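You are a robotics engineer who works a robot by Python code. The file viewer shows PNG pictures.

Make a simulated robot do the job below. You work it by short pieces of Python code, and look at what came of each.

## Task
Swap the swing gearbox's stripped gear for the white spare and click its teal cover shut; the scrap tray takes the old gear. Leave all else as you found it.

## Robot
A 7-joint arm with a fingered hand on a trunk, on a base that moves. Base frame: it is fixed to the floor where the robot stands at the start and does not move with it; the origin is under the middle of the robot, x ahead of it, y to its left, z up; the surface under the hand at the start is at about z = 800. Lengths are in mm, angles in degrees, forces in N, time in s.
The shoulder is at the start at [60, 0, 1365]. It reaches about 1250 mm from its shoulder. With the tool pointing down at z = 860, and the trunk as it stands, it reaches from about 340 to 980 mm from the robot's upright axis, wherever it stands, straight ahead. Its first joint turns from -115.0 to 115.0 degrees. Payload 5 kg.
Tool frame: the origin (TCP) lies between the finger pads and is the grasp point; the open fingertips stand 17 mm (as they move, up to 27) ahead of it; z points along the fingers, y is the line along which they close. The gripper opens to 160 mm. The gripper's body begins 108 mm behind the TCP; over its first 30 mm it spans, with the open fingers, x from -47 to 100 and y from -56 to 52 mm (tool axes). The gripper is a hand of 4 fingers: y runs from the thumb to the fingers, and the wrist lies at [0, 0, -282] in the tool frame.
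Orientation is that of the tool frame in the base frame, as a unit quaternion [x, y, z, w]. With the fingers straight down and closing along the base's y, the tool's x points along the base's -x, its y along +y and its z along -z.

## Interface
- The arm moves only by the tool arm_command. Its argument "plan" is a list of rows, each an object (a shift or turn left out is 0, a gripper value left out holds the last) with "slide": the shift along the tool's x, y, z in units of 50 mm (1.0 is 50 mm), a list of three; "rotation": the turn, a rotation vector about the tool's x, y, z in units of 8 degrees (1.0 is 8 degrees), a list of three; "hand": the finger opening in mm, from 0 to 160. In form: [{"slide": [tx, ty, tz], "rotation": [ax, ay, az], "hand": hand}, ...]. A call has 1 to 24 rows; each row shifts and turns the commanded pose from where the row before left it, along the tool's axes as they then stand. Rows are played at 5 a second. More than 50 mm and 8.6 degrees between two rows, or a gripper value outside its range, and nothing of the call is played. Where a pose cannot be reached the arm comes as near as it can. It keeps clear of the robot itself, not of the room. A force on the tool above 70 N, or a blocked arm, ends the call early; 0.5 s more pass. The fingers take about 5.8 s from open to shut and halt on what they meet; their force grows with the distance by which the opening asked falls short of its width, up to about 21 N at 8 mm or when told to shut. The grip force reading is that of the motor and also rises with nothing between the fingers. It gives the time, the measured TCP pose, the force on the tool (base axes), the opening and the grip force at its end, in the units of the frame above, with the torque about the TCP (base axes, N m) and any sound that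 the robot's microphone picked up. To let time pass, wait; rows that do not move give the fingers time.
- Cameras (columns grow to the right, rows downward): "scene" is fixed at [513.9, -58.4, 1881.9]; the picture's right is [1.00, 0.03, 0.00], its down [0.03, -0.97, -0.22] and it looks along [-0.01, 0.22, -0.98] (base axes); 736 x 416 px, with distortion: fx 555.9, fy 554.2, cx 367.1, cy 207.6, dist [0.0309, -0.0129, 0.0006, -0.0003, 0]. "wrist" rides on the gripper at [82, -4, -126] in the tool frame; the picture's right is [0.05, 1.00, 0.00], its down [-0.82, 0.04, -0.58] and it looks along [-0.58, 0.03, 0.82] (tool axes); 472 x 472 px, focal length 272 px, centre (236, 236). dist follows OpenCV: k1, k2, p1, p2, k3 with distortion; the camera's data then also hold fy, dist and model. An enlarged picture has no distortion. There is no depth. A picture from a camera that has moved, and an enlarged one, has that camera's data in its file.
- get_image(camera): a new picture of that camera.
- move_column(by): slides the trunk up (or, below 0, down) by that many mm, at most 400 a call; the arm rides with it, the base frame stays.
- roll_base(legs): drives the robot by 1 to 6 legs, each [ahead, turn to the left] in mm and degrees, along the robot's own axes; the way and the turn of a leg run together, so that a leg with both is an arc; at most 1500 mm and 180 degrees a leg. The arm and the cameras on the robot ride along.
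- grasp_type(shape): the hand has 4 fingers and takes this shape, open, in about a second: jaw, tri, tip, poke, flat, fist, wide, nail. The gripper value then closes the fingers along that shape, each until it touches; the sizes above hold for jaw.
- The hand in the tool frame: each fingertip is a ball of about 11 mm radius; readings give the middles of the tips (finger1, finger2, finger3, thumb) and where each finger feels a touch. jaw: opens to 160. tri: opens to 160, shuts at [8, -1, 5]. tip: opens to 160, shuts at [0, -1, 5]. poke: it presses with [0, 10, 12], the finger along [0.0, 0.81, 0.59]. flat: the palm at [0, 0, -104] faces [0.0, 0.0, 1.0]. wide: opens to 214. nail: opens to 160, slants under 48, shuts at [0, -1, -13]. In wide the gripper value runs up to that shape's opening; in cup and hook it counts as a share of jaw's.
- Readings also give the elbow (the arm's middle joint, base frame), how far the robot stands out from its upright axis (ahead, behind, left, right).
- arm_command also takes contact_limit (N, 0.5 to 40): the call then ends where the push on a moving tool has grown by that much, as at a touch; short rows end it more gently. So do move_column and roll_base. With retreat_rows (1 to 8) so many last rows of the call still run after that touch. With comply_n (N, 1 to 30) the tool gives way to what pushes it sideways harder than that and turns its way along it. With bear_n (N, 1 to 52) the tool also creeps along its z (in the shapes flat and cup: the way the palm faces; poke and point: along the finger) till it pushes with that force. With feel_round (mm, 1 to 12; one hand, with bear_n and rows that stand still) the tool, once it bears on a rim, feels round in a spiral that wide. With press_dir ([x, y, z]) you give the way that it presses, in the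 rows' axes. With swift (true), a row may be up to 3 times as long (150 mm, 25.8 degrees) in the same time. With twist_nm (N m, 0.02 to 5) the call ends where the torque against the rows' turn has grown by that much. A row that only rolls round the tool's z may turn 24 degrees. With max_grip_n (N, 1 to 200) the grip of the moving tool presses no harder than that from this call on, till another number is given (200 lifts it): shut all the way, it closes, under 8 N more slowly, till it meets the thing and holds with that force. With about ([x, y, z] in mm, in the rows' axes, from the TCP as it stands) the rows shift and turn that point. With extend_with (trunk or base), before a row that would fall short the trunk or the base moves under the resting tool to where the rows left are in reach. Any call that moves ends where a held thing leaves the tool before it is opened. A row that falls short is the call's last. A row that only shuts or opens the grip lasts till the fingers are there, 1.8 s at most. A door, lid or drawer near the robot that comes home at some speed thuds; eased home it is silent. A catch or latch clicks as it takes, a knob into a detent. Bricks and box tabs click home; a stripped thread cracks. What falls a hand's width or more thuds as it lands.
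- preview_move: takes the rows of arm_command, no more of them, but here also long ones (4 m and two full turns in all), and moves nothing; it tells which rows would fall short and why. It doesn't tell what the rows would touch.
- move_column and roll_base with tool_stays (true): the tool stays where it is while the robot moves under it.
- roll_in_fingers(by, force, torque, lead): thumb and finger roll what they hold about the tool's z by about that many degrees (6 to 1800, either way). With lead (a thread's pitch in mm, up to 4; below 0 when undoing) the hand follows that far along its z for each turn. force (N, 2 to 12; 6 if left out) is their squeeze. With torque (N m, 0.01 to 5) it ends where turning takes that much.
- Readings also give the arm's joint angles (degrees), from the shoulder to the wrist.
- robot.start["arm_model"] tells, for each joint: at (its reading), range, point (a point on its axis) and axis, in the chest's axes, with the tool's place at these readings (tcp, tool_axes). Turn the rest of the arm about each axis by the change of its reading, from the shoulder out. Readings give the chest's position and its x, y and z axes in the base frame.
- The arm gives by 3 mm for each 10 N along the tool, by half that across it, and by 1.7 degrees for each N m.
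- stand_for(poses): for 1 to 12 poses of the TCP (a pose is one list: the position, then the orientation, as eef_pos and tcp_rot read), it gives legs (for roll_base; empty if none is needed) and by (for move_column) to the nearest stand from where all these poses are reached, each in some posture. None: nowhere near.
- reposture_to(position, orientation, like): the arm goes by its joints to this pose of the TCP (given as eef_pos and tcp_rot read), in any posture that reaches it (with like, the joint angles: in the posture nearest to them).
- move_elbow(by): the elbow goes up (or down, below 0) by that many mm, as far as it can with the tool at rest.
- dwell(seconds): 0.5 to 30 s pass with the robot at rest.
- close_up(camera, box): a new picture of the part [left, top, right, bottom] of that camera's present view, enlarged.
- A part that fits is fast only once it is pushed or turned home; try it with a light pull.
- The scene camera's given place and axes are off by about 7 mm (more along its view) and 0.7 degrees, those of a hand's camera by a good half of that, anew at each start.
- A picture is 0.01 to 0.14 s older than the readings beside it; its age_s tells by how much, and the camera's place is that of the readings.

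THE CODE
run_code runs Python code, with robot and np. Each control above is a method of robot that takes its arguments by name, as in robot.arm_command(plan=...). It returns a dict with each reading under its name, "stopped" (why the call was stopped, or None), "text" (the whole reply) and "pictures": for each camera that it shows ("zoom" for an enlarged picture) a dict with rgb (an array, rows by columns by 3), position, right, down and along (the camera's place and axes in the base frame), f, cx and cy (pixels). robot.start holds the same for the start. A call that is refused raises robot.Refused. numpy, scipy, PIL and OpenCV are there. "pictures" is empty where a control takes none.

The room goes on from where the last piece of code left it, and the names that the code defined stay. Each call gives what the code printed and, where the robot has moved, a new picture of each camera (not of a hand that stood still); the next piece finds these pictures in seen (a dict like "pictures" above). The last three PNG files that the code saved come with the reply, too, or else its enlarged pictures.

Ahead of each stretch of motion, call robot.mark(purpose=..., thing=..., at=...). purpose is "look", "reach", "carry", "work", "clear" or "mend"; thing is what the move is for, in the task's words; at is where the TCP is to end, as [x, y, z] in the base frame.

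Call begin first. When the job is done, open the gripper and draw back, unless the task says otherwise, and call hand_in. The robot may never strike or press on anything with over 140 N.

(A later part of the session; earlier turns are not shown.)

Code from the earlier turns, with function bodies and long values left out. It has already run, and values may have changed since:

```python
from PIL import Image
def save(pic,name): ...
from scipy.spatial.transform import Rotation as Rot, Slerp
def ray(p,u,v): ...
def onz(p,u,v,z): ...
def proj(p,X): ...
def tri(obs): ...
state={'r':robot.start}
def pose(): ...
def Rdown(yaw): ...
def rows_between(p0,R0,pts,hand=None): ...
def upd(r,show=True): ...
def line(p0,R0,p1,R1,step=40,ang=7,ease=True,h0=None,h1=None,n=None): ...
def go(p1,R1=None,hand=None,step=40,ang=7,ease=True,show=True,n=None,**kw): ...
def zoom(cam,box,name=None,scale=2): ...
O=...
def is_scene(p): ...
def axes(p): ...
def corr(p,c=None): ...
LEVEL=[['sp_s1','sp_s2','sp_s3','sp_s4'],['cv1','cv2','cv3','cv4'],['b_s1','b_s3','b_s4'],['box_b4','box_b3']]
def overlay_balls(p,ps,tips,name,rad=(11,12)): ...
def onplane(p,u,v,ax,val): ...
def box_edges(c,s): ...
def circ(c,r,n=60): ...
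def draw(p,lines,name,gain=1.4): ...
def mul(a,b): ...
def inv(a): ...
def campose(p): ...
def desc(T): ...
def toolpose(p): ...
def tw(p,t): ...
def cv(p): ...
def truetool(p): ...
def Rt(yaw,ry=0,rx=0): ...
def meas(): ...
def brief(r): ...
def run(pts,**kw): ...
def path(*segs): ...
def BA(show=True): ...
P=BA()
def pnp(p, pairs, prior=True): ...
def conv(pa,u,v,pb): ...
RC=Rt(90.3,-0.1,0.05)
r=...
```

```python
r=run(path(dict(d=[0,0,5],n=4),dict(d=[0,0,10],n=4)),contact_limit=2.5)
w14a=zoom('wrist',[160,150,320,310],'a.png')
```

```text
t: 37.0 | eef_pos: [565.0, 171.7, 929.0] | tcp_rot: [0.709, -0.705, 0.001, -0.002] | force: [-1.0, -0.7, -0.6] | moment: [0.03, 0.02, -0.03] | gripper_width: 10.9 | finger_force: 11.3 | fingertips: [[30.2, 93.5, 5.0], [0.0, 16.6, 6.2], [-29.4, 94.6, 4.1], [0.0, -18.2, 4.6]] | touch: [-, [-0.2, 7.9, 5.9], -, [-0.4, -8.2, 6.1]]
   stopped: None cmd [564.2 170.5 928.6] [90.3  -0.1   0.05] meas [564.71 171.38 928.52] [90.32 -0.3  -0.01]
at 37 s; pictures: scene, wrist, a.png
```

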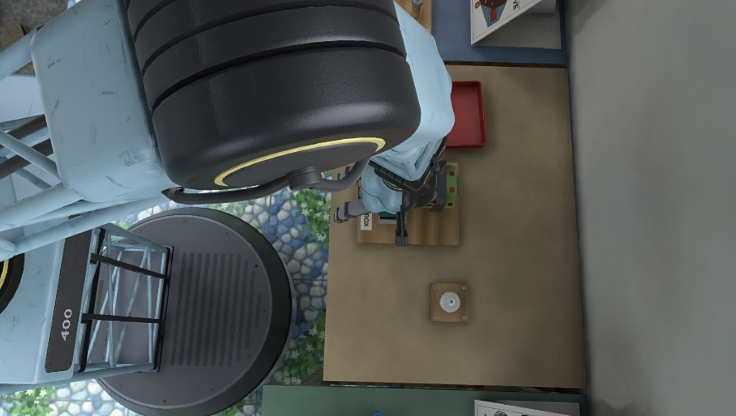

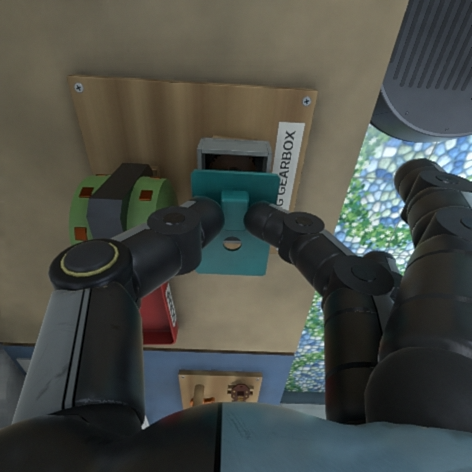

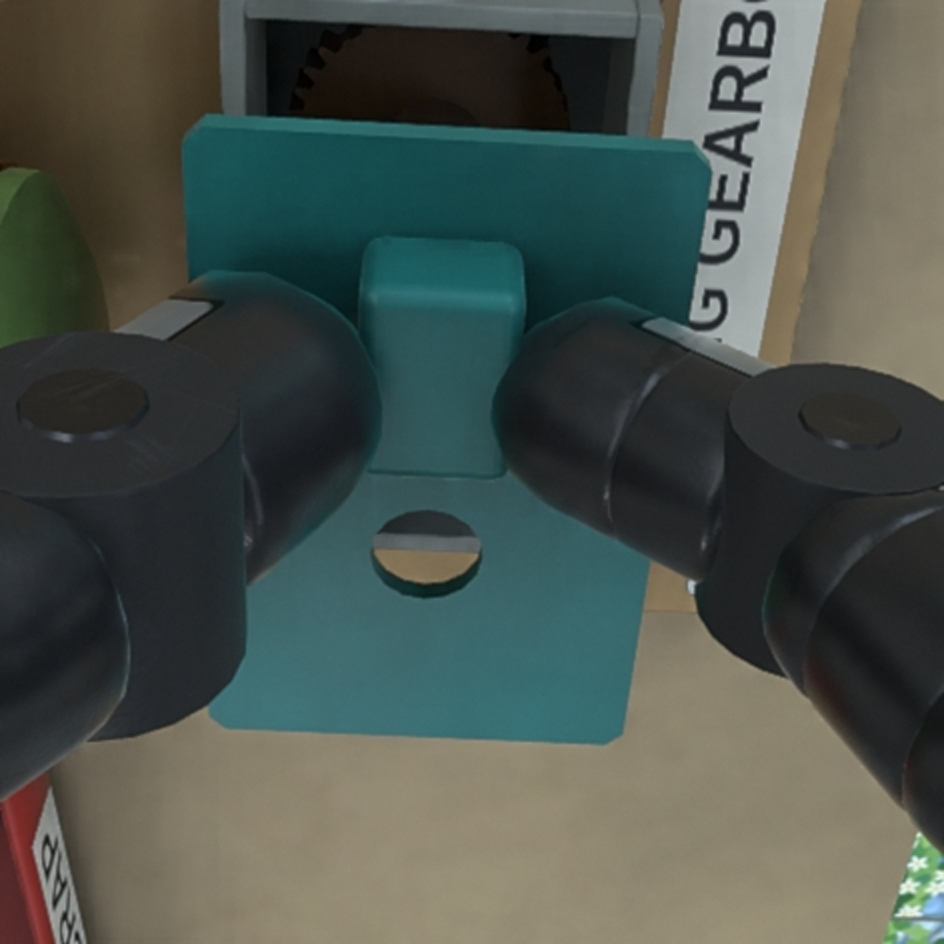

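```python
from scipy.interpolate import CubicSpline
def curve(wps,R1=None,n=12,hand=None,rot_span=(0,1),hand_from=0):
    p0,R0=state['cmd']; W=np.array([p0]+[np.array(w,float) for w in wps])
    # Bezier through control points, eased in arc length
    from math import comb
    t=np.linspace(0,1,400); k=len(W)-1
    B=sum(comb(k,i)*((1-t)**(k-i)*t**i)[:,None]*W[i] for i in range(k+1))
    s=np.r_[0,np.cumsum(np.linalg.norm(np.diff(B,axis=0),axis=1))]; s/=s[-1]
    w=np.ones(n); w[0]=w[-1]=0.35; w[1]=w[-2]=0.75; u=np.cumsum(w)/w.sum()
    sl=Slerp([0,1],Rot.concatenate([R0,R1 if R1 is not None else R0]))
    return [(np.array([np.interp(x,s,B[:,j]) for j in range(3)]), sl(float(np.clip((x-rot_span[0])/(rot_span[1]-rot_span[0]),0,1))), hand if x>=hand_from else None) for x in u]
robot.mark(purpose='carry',thing='teal cover',at=[512,38,825])
pts=curve([[555,90,935],[512,38,930],[512,38,900],[512,38,838]],n=12)
print(np.array([p[0] for p in pts]))
r=run(pts)
w15a=zoom('wrist',[160,150,320,310],'a.png')
if not r['stopped']:
    r=run(path(dict(d=[0,0,-8],n=3),dict(d=[0,0,-11],n=11)),contact_limit=2)
    w16a=zoom('wrist',[160,150,320,310],'b.png')
```

```text
[[563.28 163.41 929.14]
 [560.63 148.32 930.06]
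 [555.72 128.47 930.7 ]
 [549.37 109.01 930.37]
 [541.75  90.12 928.54]
 [533.09  72.11 924.23]
 [524.09  56.04 915.48]
 [516.85  44.71 900.3 ]
 [513.26  39.64 880.89]
 [512.15  38.19 860.52]
 [512.    38.01 845.16]
 [512.    38.   838.  ]]
t: 39.9 | eef_pos: [512.9, 39.0, 839.6] | tcp_rot: [0.708, -0.706, 0.004, 0.0] | force: [0.1, 0.3, 0.2] | moment: [0.0, 0.0, -0.02] | gripper_width: 10.9 | finger_force: 10.8 | fingertips: [[30.2, 93.5, 5.0], [0.0, 16.6, 6.2], [-29.4, 94.6, 4.1], [0.0, -18.2, 4.6]] | touch: [-, [-0.3, 7.9, 5.6], -, [0.0, -7.5, 5.7]]
   stopped: None cmd [512.  38. 838.] [90.3  -0.1   0.05] meas [512.67  39.38 839.09] [90.27 -0.34 -0.37]
t: 42.2 | eef_pos: [512.0, 38.2, 824.6] | tcp_rot: [0.708, -0.706, 0.004, 0.0] | force: [-0.5, 0.2, 0.5] | moment: [0.0, -0.01, 0.02] | gripper_width: 11.3 | finger_force: 11.3 | fingertips: [[30.2, 93.5, 5.0], [0.0, 16.6, 6.2], [-29.4, 94.6, 4.1], [0.0, -18.2, 4.6]] | touch: [-, [-0.6, 7.7, 6.3], -, [-0.8, -8.5, 6.2]] | stopped in row 9: the force on the tool changed by as much as was asked; the commanded pose now lies on the row's line, as far along as the tool got
   stopped: stopped in row 9: the force on the tool changed by as much as was asked; the commanded pose now lies on the row's line, as far along as the tool got cmd [512.64  38.23 825.14] [90.27 -0.32 -0.37] meas [512.64  38.23 825.14] [90.27 -0.32 -0.37]
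at 42 s; pictures: scene, wrist, a.png, b.png
```

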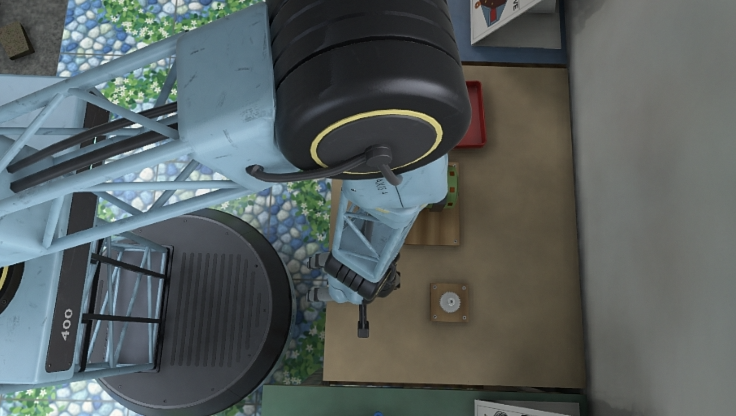

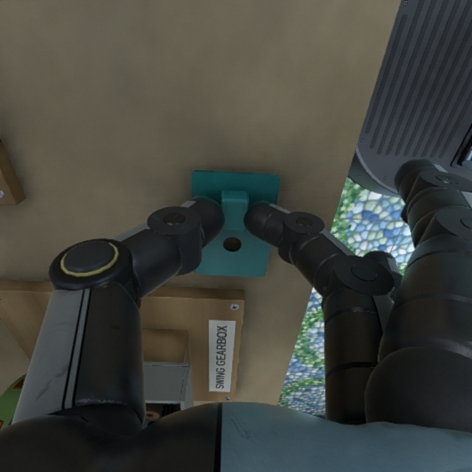

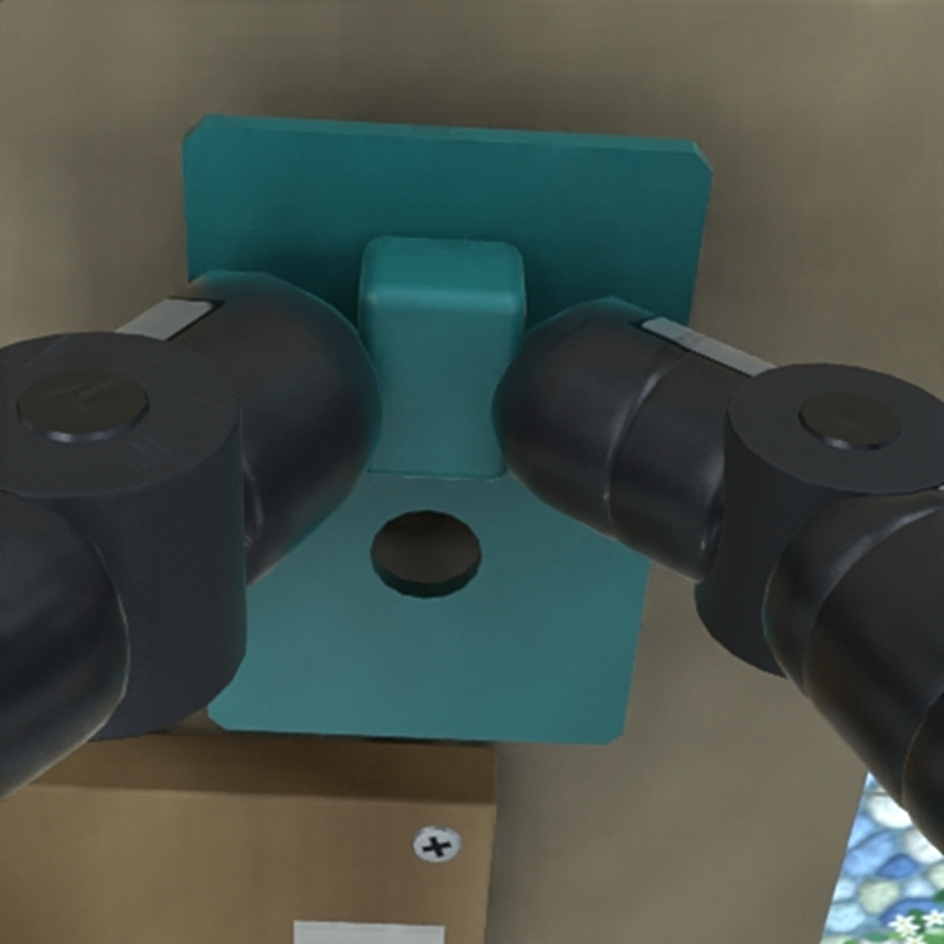

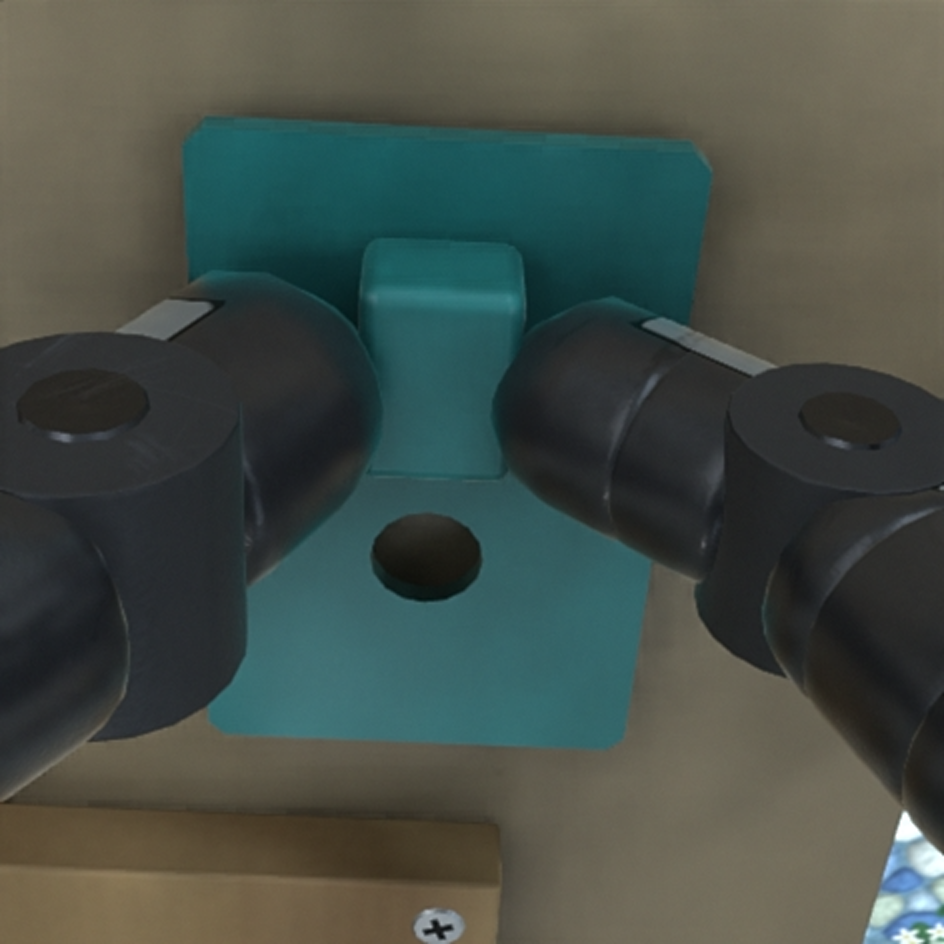

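```python
park_cmd=state['cmd']
robot.mark(purpose='clear',thing='teal cover',at=[512.6,38.2,826])
r=run(path(dict(hand=24,n=1)))
w17a=zoom('wrist',[160,150,320,310],'a.png')
robot.mark(purpose='reach',thing='stripped gear',at=[560,135,935])
pts=curve([[512.6,38.2,890],[512.6,38.2,930],[540,90,940],[560,135,935]],n=9)
r=run(pts)
w18a=zoom('wrist',[160,150,320,310],'b.png')
w18b=zoom('wrist',[60,90,340,370],'c.png')
```

```text
t: 43.7 | eef_pos: [512.0, 38.2, 824.6] | tcp_rot: [0.708, -0.706, 0.004, 0.0] | force: [-0.5, -0.7, -0.4] | mean force: [-0.03, -0.08, 0.74] | moment: [0.01, 0.0, 0.03] | gripper_width: 25.0 | finger_force: 0.0 | fingertips: [[29.1, 123.5, -13.5], [0.1, 23.0, 5.5], [-30.4, 119.9, -12.3], [0.3, -24.1, 4.7]] | touch: [-, [-5.6, 21.8, 20.1], -, -]
   stopped: None cmd [512.64  38.23 825.14] [90.27 -0.32 -0.37] meas [512.62  38.23 825.15] [90.27 -0.31 -0.37]
t: 46.0 | eef_pos: [559.9, 136.0, 934.8] | tcp_rot: [0.708, -0.706, 0.002, -0.001] | force: [-1.0, 0.3, -0.7] | moment: [0.01, -0.03, 0.0] | gripper_width: 24.1 | finger_force: 0.1 | fingertips: [[29.6, 124.9, -15.5], [0.1, 23.0, 5.5], [-29.5, 123.4, -13.5], [0.3, -24.1, 4.7]]
   stopped: None cmd [560. 135. 935.] [90.27 -0.32 -0.37] meas [559.99 136.7  934.85] [90.23 -0.26 -0.17]
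at 46 s; pictures: scene, wrist, a.png, b.png, c.png
```

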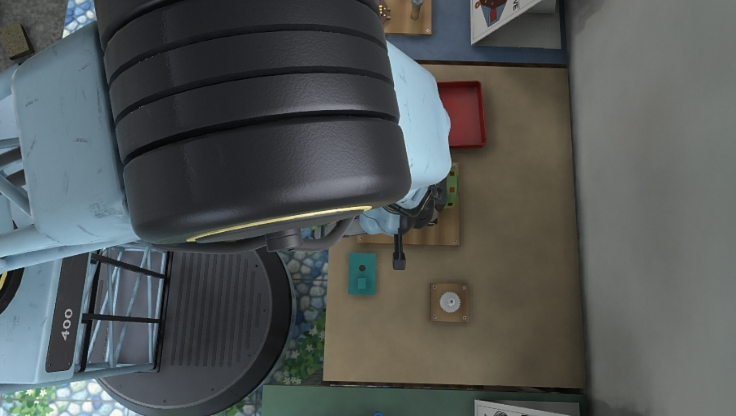

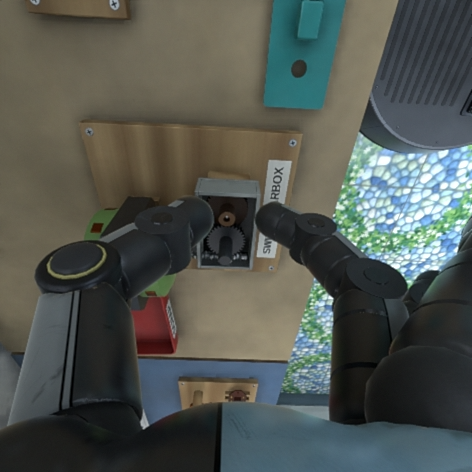

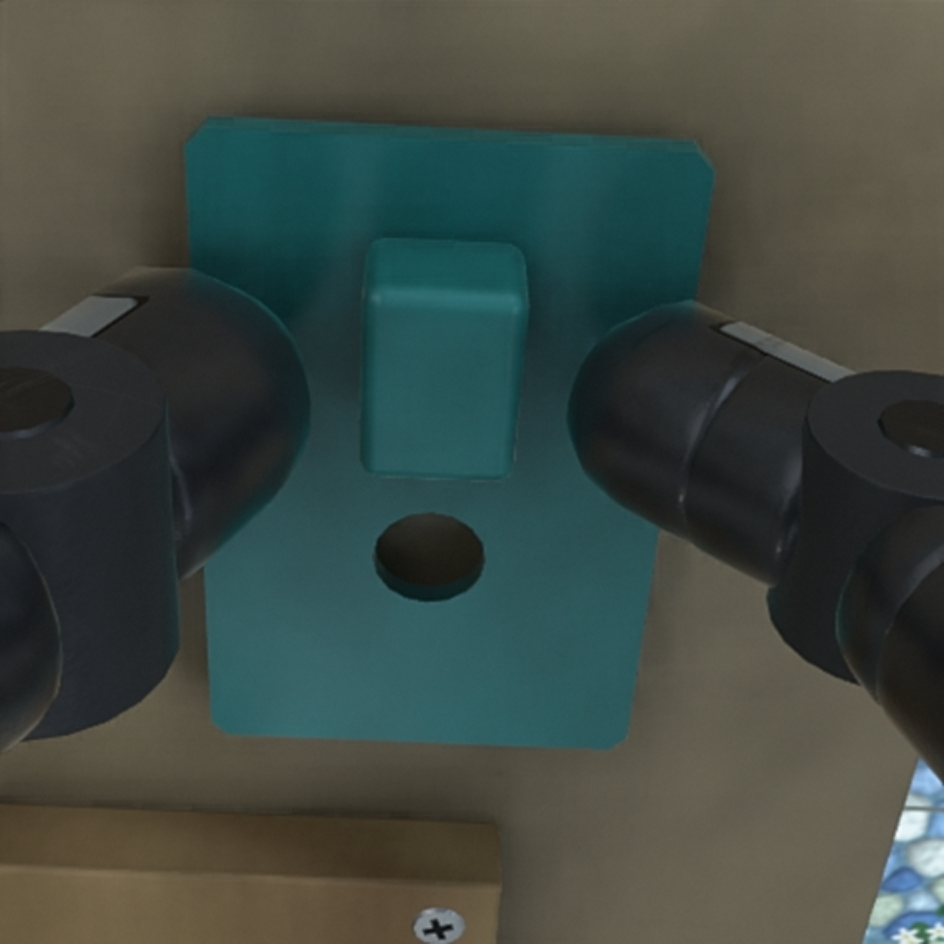

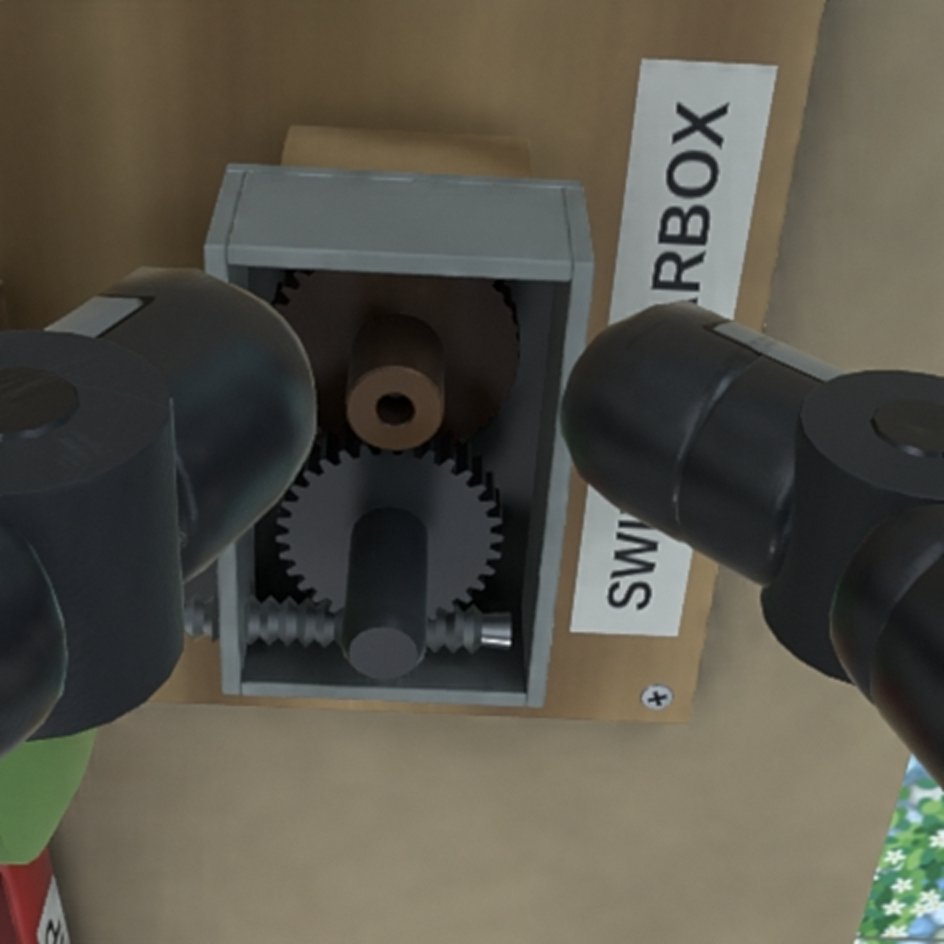

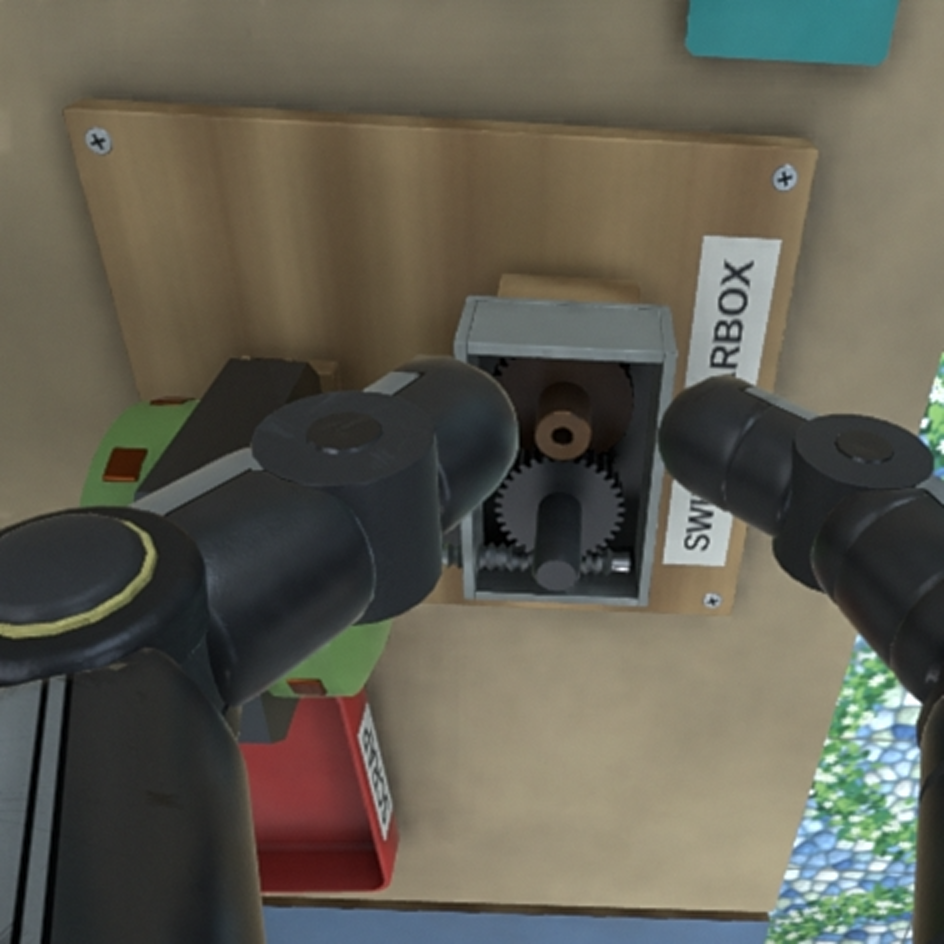

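```python
def bright(p,name,g=0.55):
    im=(255*(np.asarray(p['rgb'])/255.)**g).astype(np.uint8); Image.fromarray(im).save(name)
def zoomavg(cam,box,k=4):
    ps=[zoom(cam,box) for i in range(k)]; p=ps[0]; p['rgb']=np.mean([q['rgb'] for q in ps],0).astype(np.uint8); return p
w18c=zoomavg('wrist',[187,190,266,269]); bright(w18c,'a.png',0.5)
q=pnp(w18a,[(P['b_s3'],*conv(w18b,98,141,w18a)),(P['b_s4'],*conv(w18b,784.5,178,w18a)),(P['box_b3'],228,164),(P['box_b4'],582,182),(P['pin'],383,653),(P['b_s1'],657.5,697)])
print('rim',onplane(q,205,245,1,148.5),onplane(q,593,262,1,148.4))
for z in (868,871,874,878): print(z,onz(q,395,408,z),np.linalg.norm(onz(q,346,406,z)-onz(q,444,410,z)))
print('dark gear top',onplane(q,389,537,1,199.7))
print('inner',onz(q,227,264,872),onz(q,571,281,872),onz(q,527,692,872),onz(q,242,681,872))
```

```text
pnp [ 0.08 -0.36 -1.78  0.04  0.03  0.08] [ 0.82 -0.8   0.69 -2.21 -0.   -0.22 -0.63  0.19 -0.37  1.81 -0.55  1.16]
rim [591.14 148.5  871.71] [539.67 148.4  871.1 ]
868 [565.22 174.59 868.  ] 14.092303392002657
871 [565.19 172.74 871.  ] 13.877202551863268
874 [565.17 170.89 874.  ] 13.662101711723993
878 [565.15 168.42 878.  ] 13.375300591538219
dark gear top [565.32 199.7  865.16]
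inner [588.27 150.97 872.  ] [542.41 150.91 872.  ] [542.2  224.15 872.  ] [587.68 224.4  872.  ]
at 46 s; pictures: a.png
```

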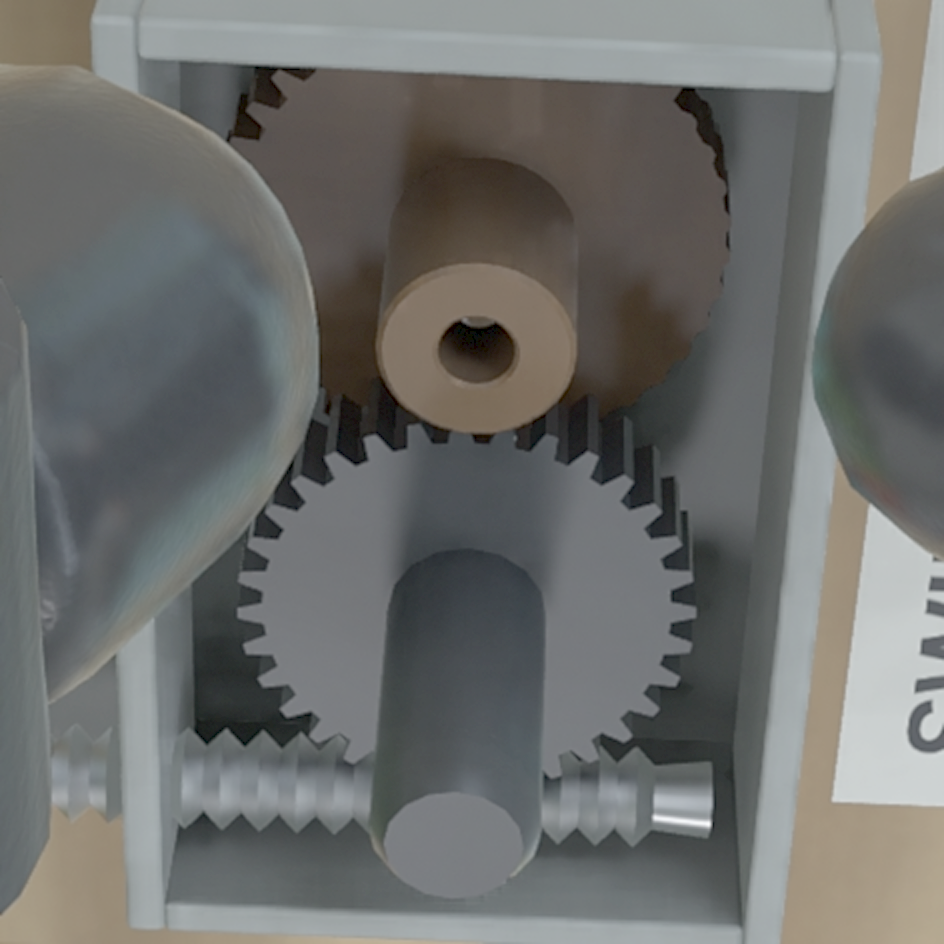

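```python
RC=Rt(90.3,-0.1,-0.15)
robot.mark(purpose='reach',thing='dark knob gear that lies over the stripped gear',at=[564.4,199.7,892])
r=run(curve([[564.4,190,935],[564.4,198.5,917]],R1=RC,n=6,hand=20))
w19a=zoom('wrist',[160,100,320,260],'a.png')
w19b=zoom('wrist',[50,30,340,320],'b.png')
w19c=zoomavg('wrist',[193,118,272,197]); bright(w19c,'c.png',0.5)
```

```text
t: 47.6 | eef_pos: [564.4, 197.9, 918.2] | tcp_rot: [0.708, -0.706, 0.002, -0.001] | force: [0.3, 0.3, -0.9] | moment: [0.07, 0.02, 0.0] | gripper_width: 20.3 | finger_force: 0.0 | fingertips: [[29.6, 124.9, -15.5], [0.1, 20.1, 5.8], [-30.7, 125.4, -14.7], [0.2, -22.1, 3.3]]
   stopped: None cmd [564.4 198.5 917. ] [90.3  -0.1  -0.15] meas [564.64 197.79 918.44] [90.21 -0.22 -0.11]
at 48 s; pictures: scene, wrist, a.png, b.png, c.png
```

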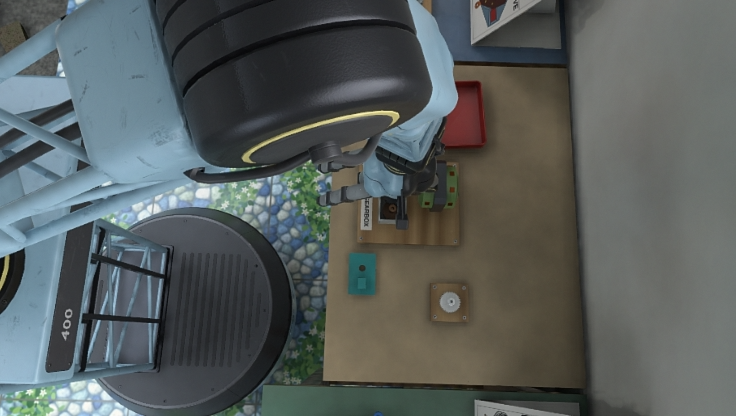

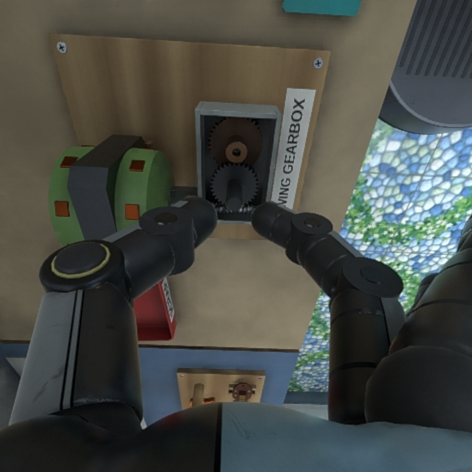

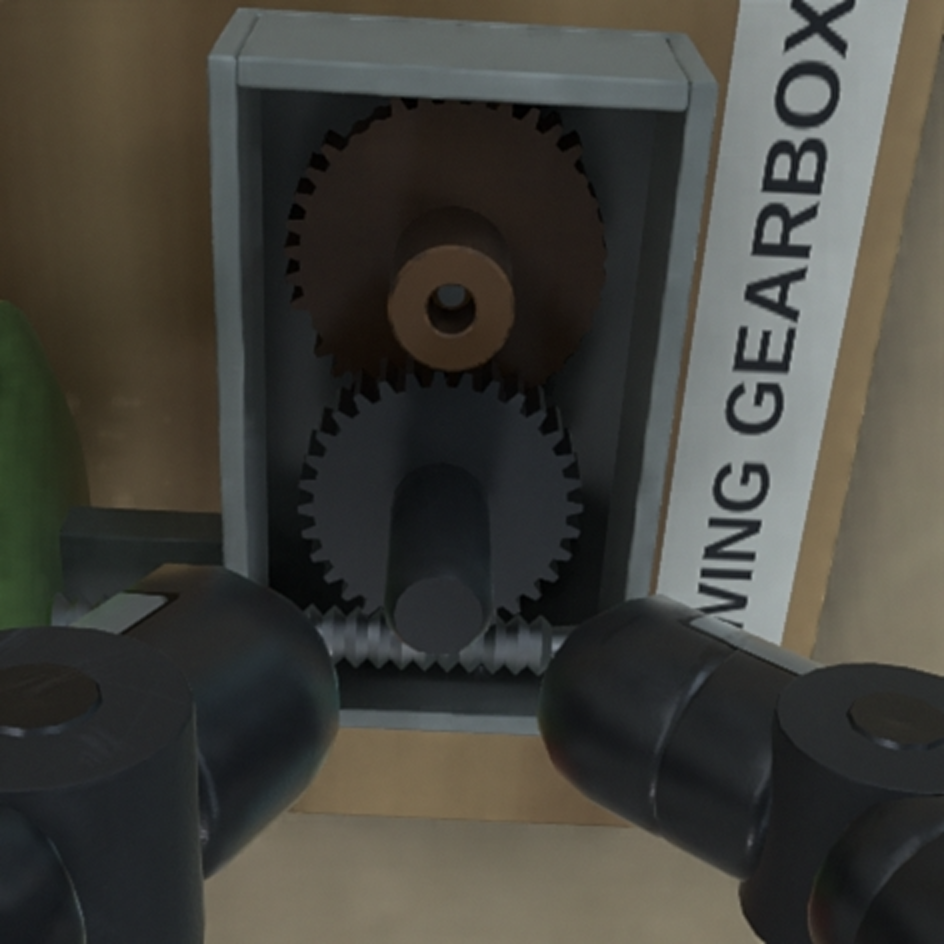

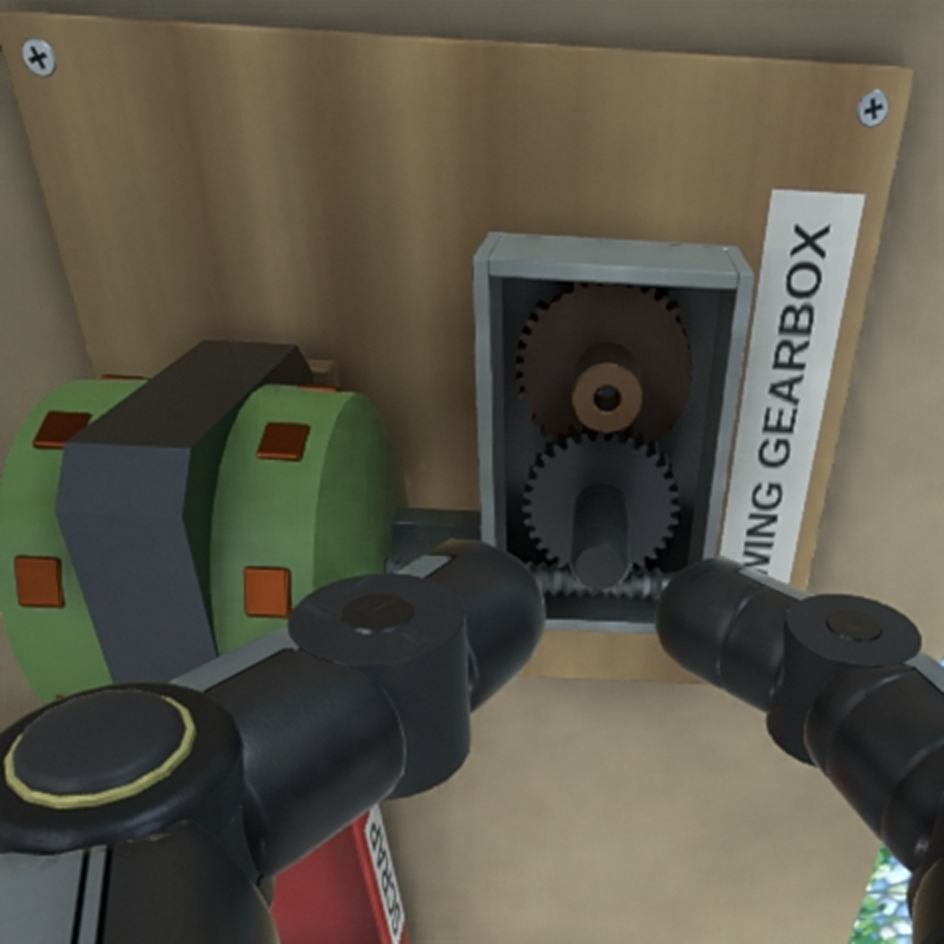

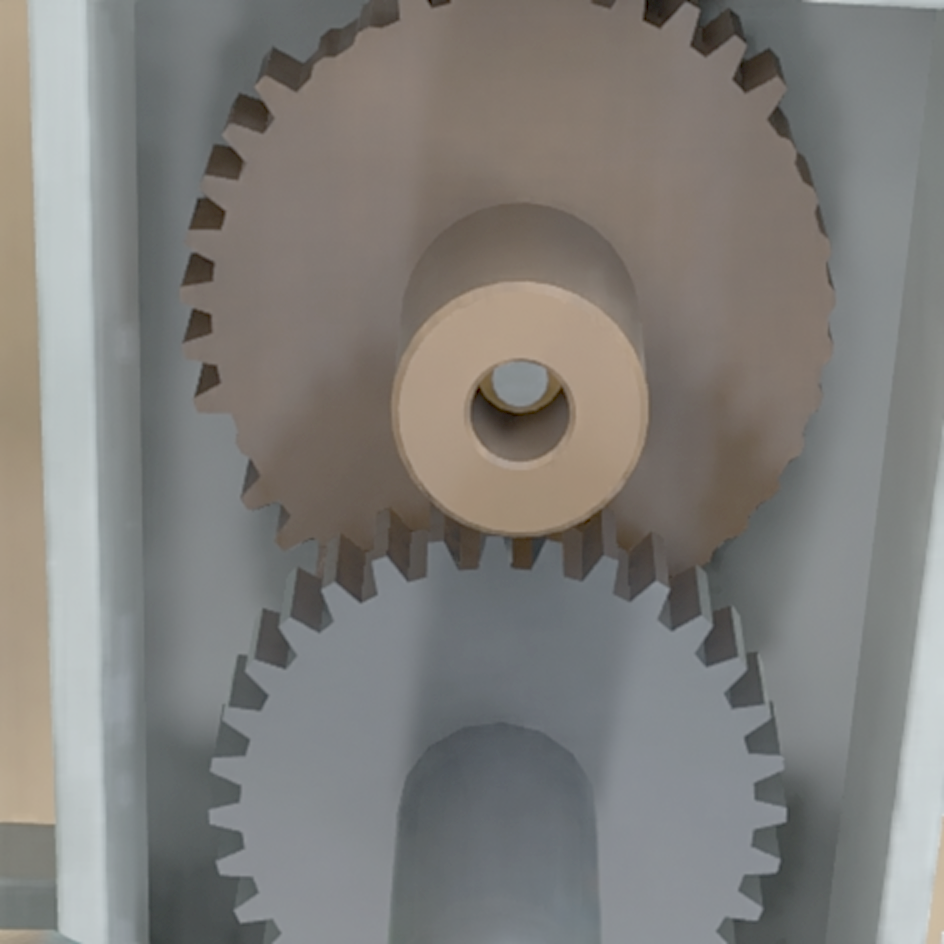

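```python
O['b_s3']+=[(w18b,98,141),(w19b,38.5,57)]
O['b_s4']+=[(w18b,784.5,178),(w19b,873.5,108)]
O['b_s1']+=[(w18a,657.5,697)]
O['box_b3']+=[(w18a,228,164),(w19a,238,8)]
O['box_b4']+=[(w18a,582,182),(w19a,686,33)]
O['pin2']=[(w18c,452,844),(w19a,438,614)]
O['hub']=[(w18c,477,348.5),(w19c,520,411)]
O['rim_i3']=[(w18c,137,59),(w19a,238,86)]
O['rim_i4']=[(w18c,834,92),(w19a,687,110)]
O['dk']=[(w18c,467,608),(w19c,498,815)]
LEVEL.append(['rim_i3','rim_i4'])
P=BA()
T=truetool(w19a); print(desc(T),'pin in tool',T[1].inv().apply(P['pin2']-T[0]))
q=cv(w19c); print('axle top',onplane(q,520,383,1,P['hub'][1]),'disc',onplane(q,521,316,1,P['hub'][1]))
```

```text
cost 28.362710321814586 246 {'s': array([-1.49, -2.68,  0.46, -0.02,  0.72, -0.14]), 'w': array([ 0.5 ,  0.03, -2.42, -0.2 ,  0.01,  0.05])} [0.48 0.44 0.8  0.13 0.15 0.18]
[[ 554.4  -116.5  1145.3     0.24   -0.17    0.72   -0.01   -0.01   -0.07]
 [ 560.8    62.   1083.1    -0.34   -0.07    0.07   -0.02    0.02    0.01]
 [ 564.2    56.   1061.3     0.14   -0.52   -1.26    0.01    0.      0.03]
 [ 568.8    87.5  1019.3    -0.1     0.61   -0.22    0.03    0.02   -0.  ]
 [ 569.1   116.   1044.9     0.09    0.45    0.52   -0.03    0.      0.04]
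 [ 571.8    87.4  1036.5     0.09    0.29   -0.89   -0.04   -0.03   -0.02]]
sp_s1 [652.61  34.32 810.37] [0.73 0.8  1.15] maxres 0.3
sp_s2 [708.55  34.49 810.36] [0.83 0.89 1.15] maxres 0.3
sp_s3 [708.8  -21.36 810.38] [0.93 0.9  1.17] maxres 0.6
sp_s4 [652.91 -21.5  810.39] [0.83 0.81 1.17] maxres 0.3
sp_top [680.84   6.68 832.68] [0.81 0.84 1.23] maxres 0.2
sp_disc [681.67   7.1  814.35] [0.84 0.86 1.32] maxres 0.8
cv1 [539.21 228.18 874.71] [0.55 0.69 0.64] maxres 1.6
cv2 [591.23 228.33 874.61] [0.55 0.7  0.64] maxres 0.9
cv3 [591.49 148.58 874.57] [0.47 0.62 0.65] maxres 1.6
cv4 [539.65 148.4  874.78] [0.47 0.6  0.61] maxres 1.2
pin [565.39 199.73 893.05] [0.49 0.68 0.7 ] maxres 1.2
blk [565.31 169.3  886.97] [0.47 0.65 0.72] maxres 2.5
b_s1 [508.12 277.73 811.77] [0.72 0.97 0.88] maxres 1.3
b_s3 [692.4  124.49 811.78] [0.73 0.82 0.88] maxres 0.9
b_s4 [508.46 123.81 811.78] [0.61 0.69 0.89] maxres 1.0
mot_sq [629.06 205.07 899.08] [0.6  0.84 0.96] maxres 0.2
mot_sq2 [672.02 205.16 899.09] [0.65 0.89 1.  ] maxres 0.9
box_b4 [539.63 148.4  845.22] [0.5  0.64 0.73] maxres 1.0
box_b3 [591.21 148.52 845.11] [0.5  0.66 0.73] maxres 1.3
pin2 [565.39 199.31 892.97] [0.49 1.07 1.34] maxres 0.1
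hub [565.33 173.71 869.46] [0.48 0.74 1.1 ] maxres 0.5
rim_i3 [588.33 151.34 871.73] [0.48 0.69 1.  ] maxres 0.1
rim_i4 [542.47 151.13 871.75] [0.49 0.68 1.  ] maxres 0.3
dk [565.24 200.4  863.97] [0.51 0.93 1.29] maxres 0.5
(array([564.73, 198.41, 918.56]), array([90.23, -0.18, -0.11])) pin in tool [-0.95 -0.58 25.6 ]
axle top [565.35 173.71 864.66] disc [565.3  173.71 852.27]
at 48 s; pictures: none, as the robot has not moved
```

```python
state['cmd']=(np.array([564.7,198.4,918.4]),RC)
robot.mark(purpose='reach',thing='dark knob gear',at=[564.7,199.7,892.3])
r=run(path(dict(p=[564.7,199.7,908],n=2),dict(p=[564.7,199.7,896],n=3),dict(p=[564.7,199.7,892.3],n=2)),contact_limit=3)
w20a=zoom('wrist',[160,110,320,270],'a.png')
```

```text
t: 49.5 | eef_pos: [566.4, 201.3, 892.5] | tcp_rot: [0.708, -0.706, 0.003, -0.002] | force: [-0.6, 0.4, 0.1] | moment: [0.03, 0.0, 0.0] | gripper_width: 20.3 | finger_force: 0.1 | fingertips: [[29.6, 124.9, -15.5], [0.1, 20.1, 5.8], [-30.7, 125.4, -14.7], [0.2, -22.1, 3.3]]
   stopped: None cmd [564.7 199.7 892.3] [90.3  -0.1  -0.15] meas [566.38 200.29 891.72] [90.22 -0.33 -0.09]
at 49 s; pictures: scene, wrist, a.png
```

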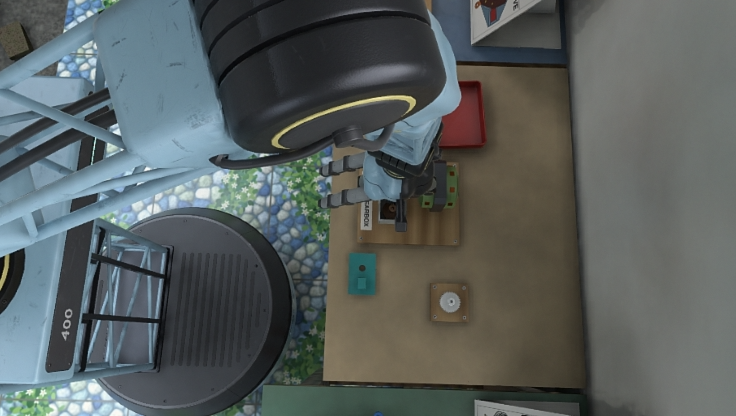

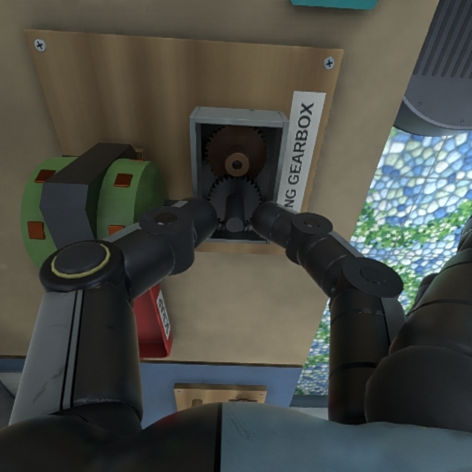

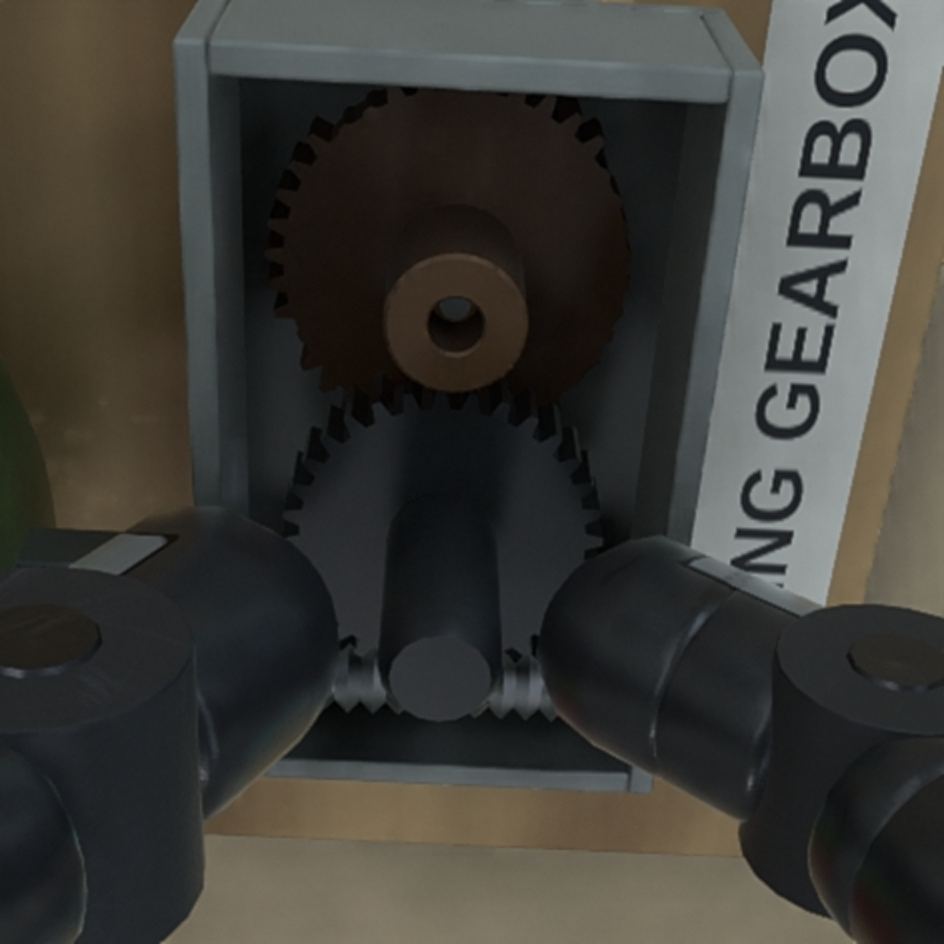

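```python
q=pnp(w20a,[(P['rim_i3'],208,73),(P['rim_i4'],727,102),(P['hub'],456,323),(P['pin2'],439,678)])
T=truetool(w20a); off=T[1].inv().apply(P['pin2']-T[0]); print(desc(T),'pin in tool',off)
if abs(off[0])<1.3:
    r=run(path(dict(hand=0,n=3)),max_grip_n=10)
    w21a=zoom('wrist',[160,110,320,270],'a.png')
    knob_seat_cmd=state['cmd']
```

```text
pnp [ 1.23  1.04 -0.34 -0.04  0.05  0.02] [-0.34  0.11  1.47 -0.46 -0.85  1.55  0.03 -0.79]
(array([564.95, 199.95, 891.88]), array([90.3 , -0.2 , -0.05])) pin in tool [ 0.64 -0.44 -1.08]
t: 51.4 | eef_pos: [566.2, 201.3, 892.5] | tcp_rot: [0.708, -0.706, 0.002, -0.001] | force: [-0.7, 0.0, -0.4] | mean force: [-0.21, 0.05, -0.03] | moment: [-0.03, 0.04, 0.0] | gripper_width: 9.2 | finger_force: 10.2 | fingertips: [[29.8, 101.0, 0.9], [-0.5, 12.5, 6.2], [-30.4, 101.6, 2.3], [-0.1, -16.8, 2.9]] | touch: [-, [1.3, 4.8, 5.2], -, [0.5, -7.8, 3.0]]
   stopped: None cmd [564.7 199.7 892.3] [90.3  -0.1  -0.15] meas [566.13 200.33 891.72] [90.23 -0.23 -0.09]
at 51 s; pictures: scene, wrist, a.png
```

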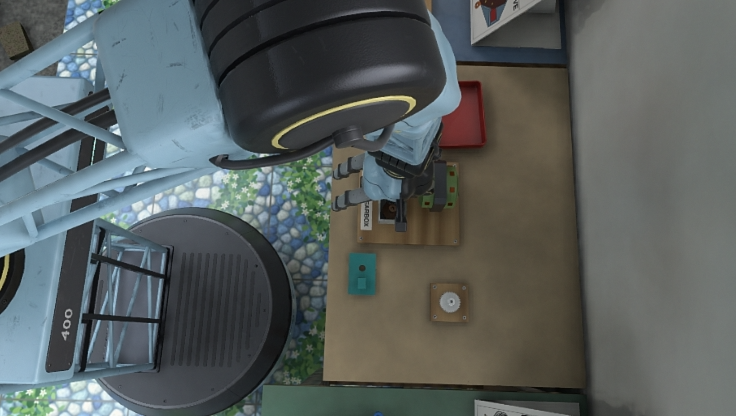

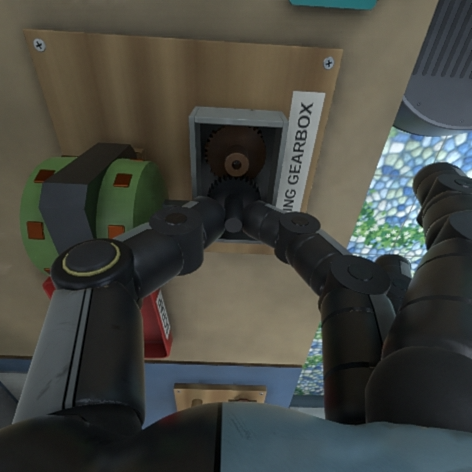

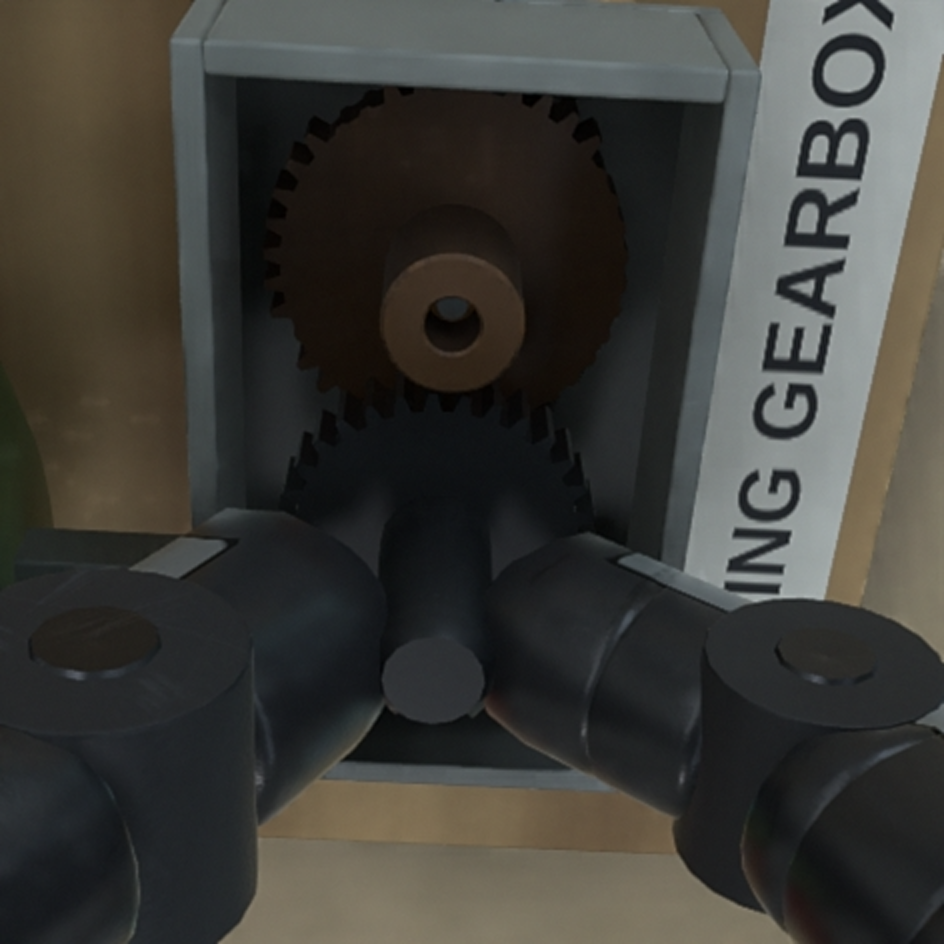

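```python
robot.mark(purpose='work',thing='dark knob gear',at=[564.7,199.7,932])
r=run(path(dict(d=[0,0,6],n=4),dict(d=[0,0,12],n=4)),contact_limit=5)
w22a=zoom('wrist',[160,100,320,260],'a.png')
if not r['stopped']:
    r=run(path(dict(d=[0,0,22],n=5)),contact_limit=5)
    w23a=zoomavg('wrist',[160,90,320,250]); bright(w23a,'b.png',0.6)
```

```text
t: 53.4 | eef_pos: [564.4, 201.1, 910.7] | tcp_rot: [0.708, -0.706, 0.002, -0.002] | force: [-0.1, -0.1, -0.5] | moment: [0.0, -0.02, 0.01] | gripper_width: 9.2 | finger_force: 10.1 | fingertips: [[30.2, 95.2, 4.1], [-0.5, 12.5, 6.2], [-29.8, 94.5, 3.5], [-0.1, -16.8, 2.9]] | touch: [-, [1.5, 5.9, 6.5], -, [0.8, -6.9, 3.6]]
   stopped: None cmd [564.7 199.7 910.3] [90.3  -0.1  -0.15] meas [564.67 200.06 910.54] [90.19 -0.31 -0.04]
t: 54.9 | eef_pos: [563.4, 201.1, 931.4] | tcp_rot: [0.708, -0.706, 0.003, -0.002] | force: [-0.6, -0.5, -0.7] | moment: [-0.02, 0.02, -0.01] | gripper_width: 9.2 | finger_force: 10.2 | fingertips: [[30.2, 95.2, 4.1], [-0.5, 12.5, 6.2], [-29.8, 94.5, 3.5], [-0.1, -16.8, 2.9]] | touch: [-, [0.2, 5.5, 5.7], -, [0.6, -7.2, 3.7]]
   stopped: None cmd [564.7 199.7 932.3] [90.3  -0.1  -0.15] meas [564.01 200.43 931.46] [90.24 -0.33 -0.13]
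at 55 s; pictures: scene, wrist, a.png, b.png
```

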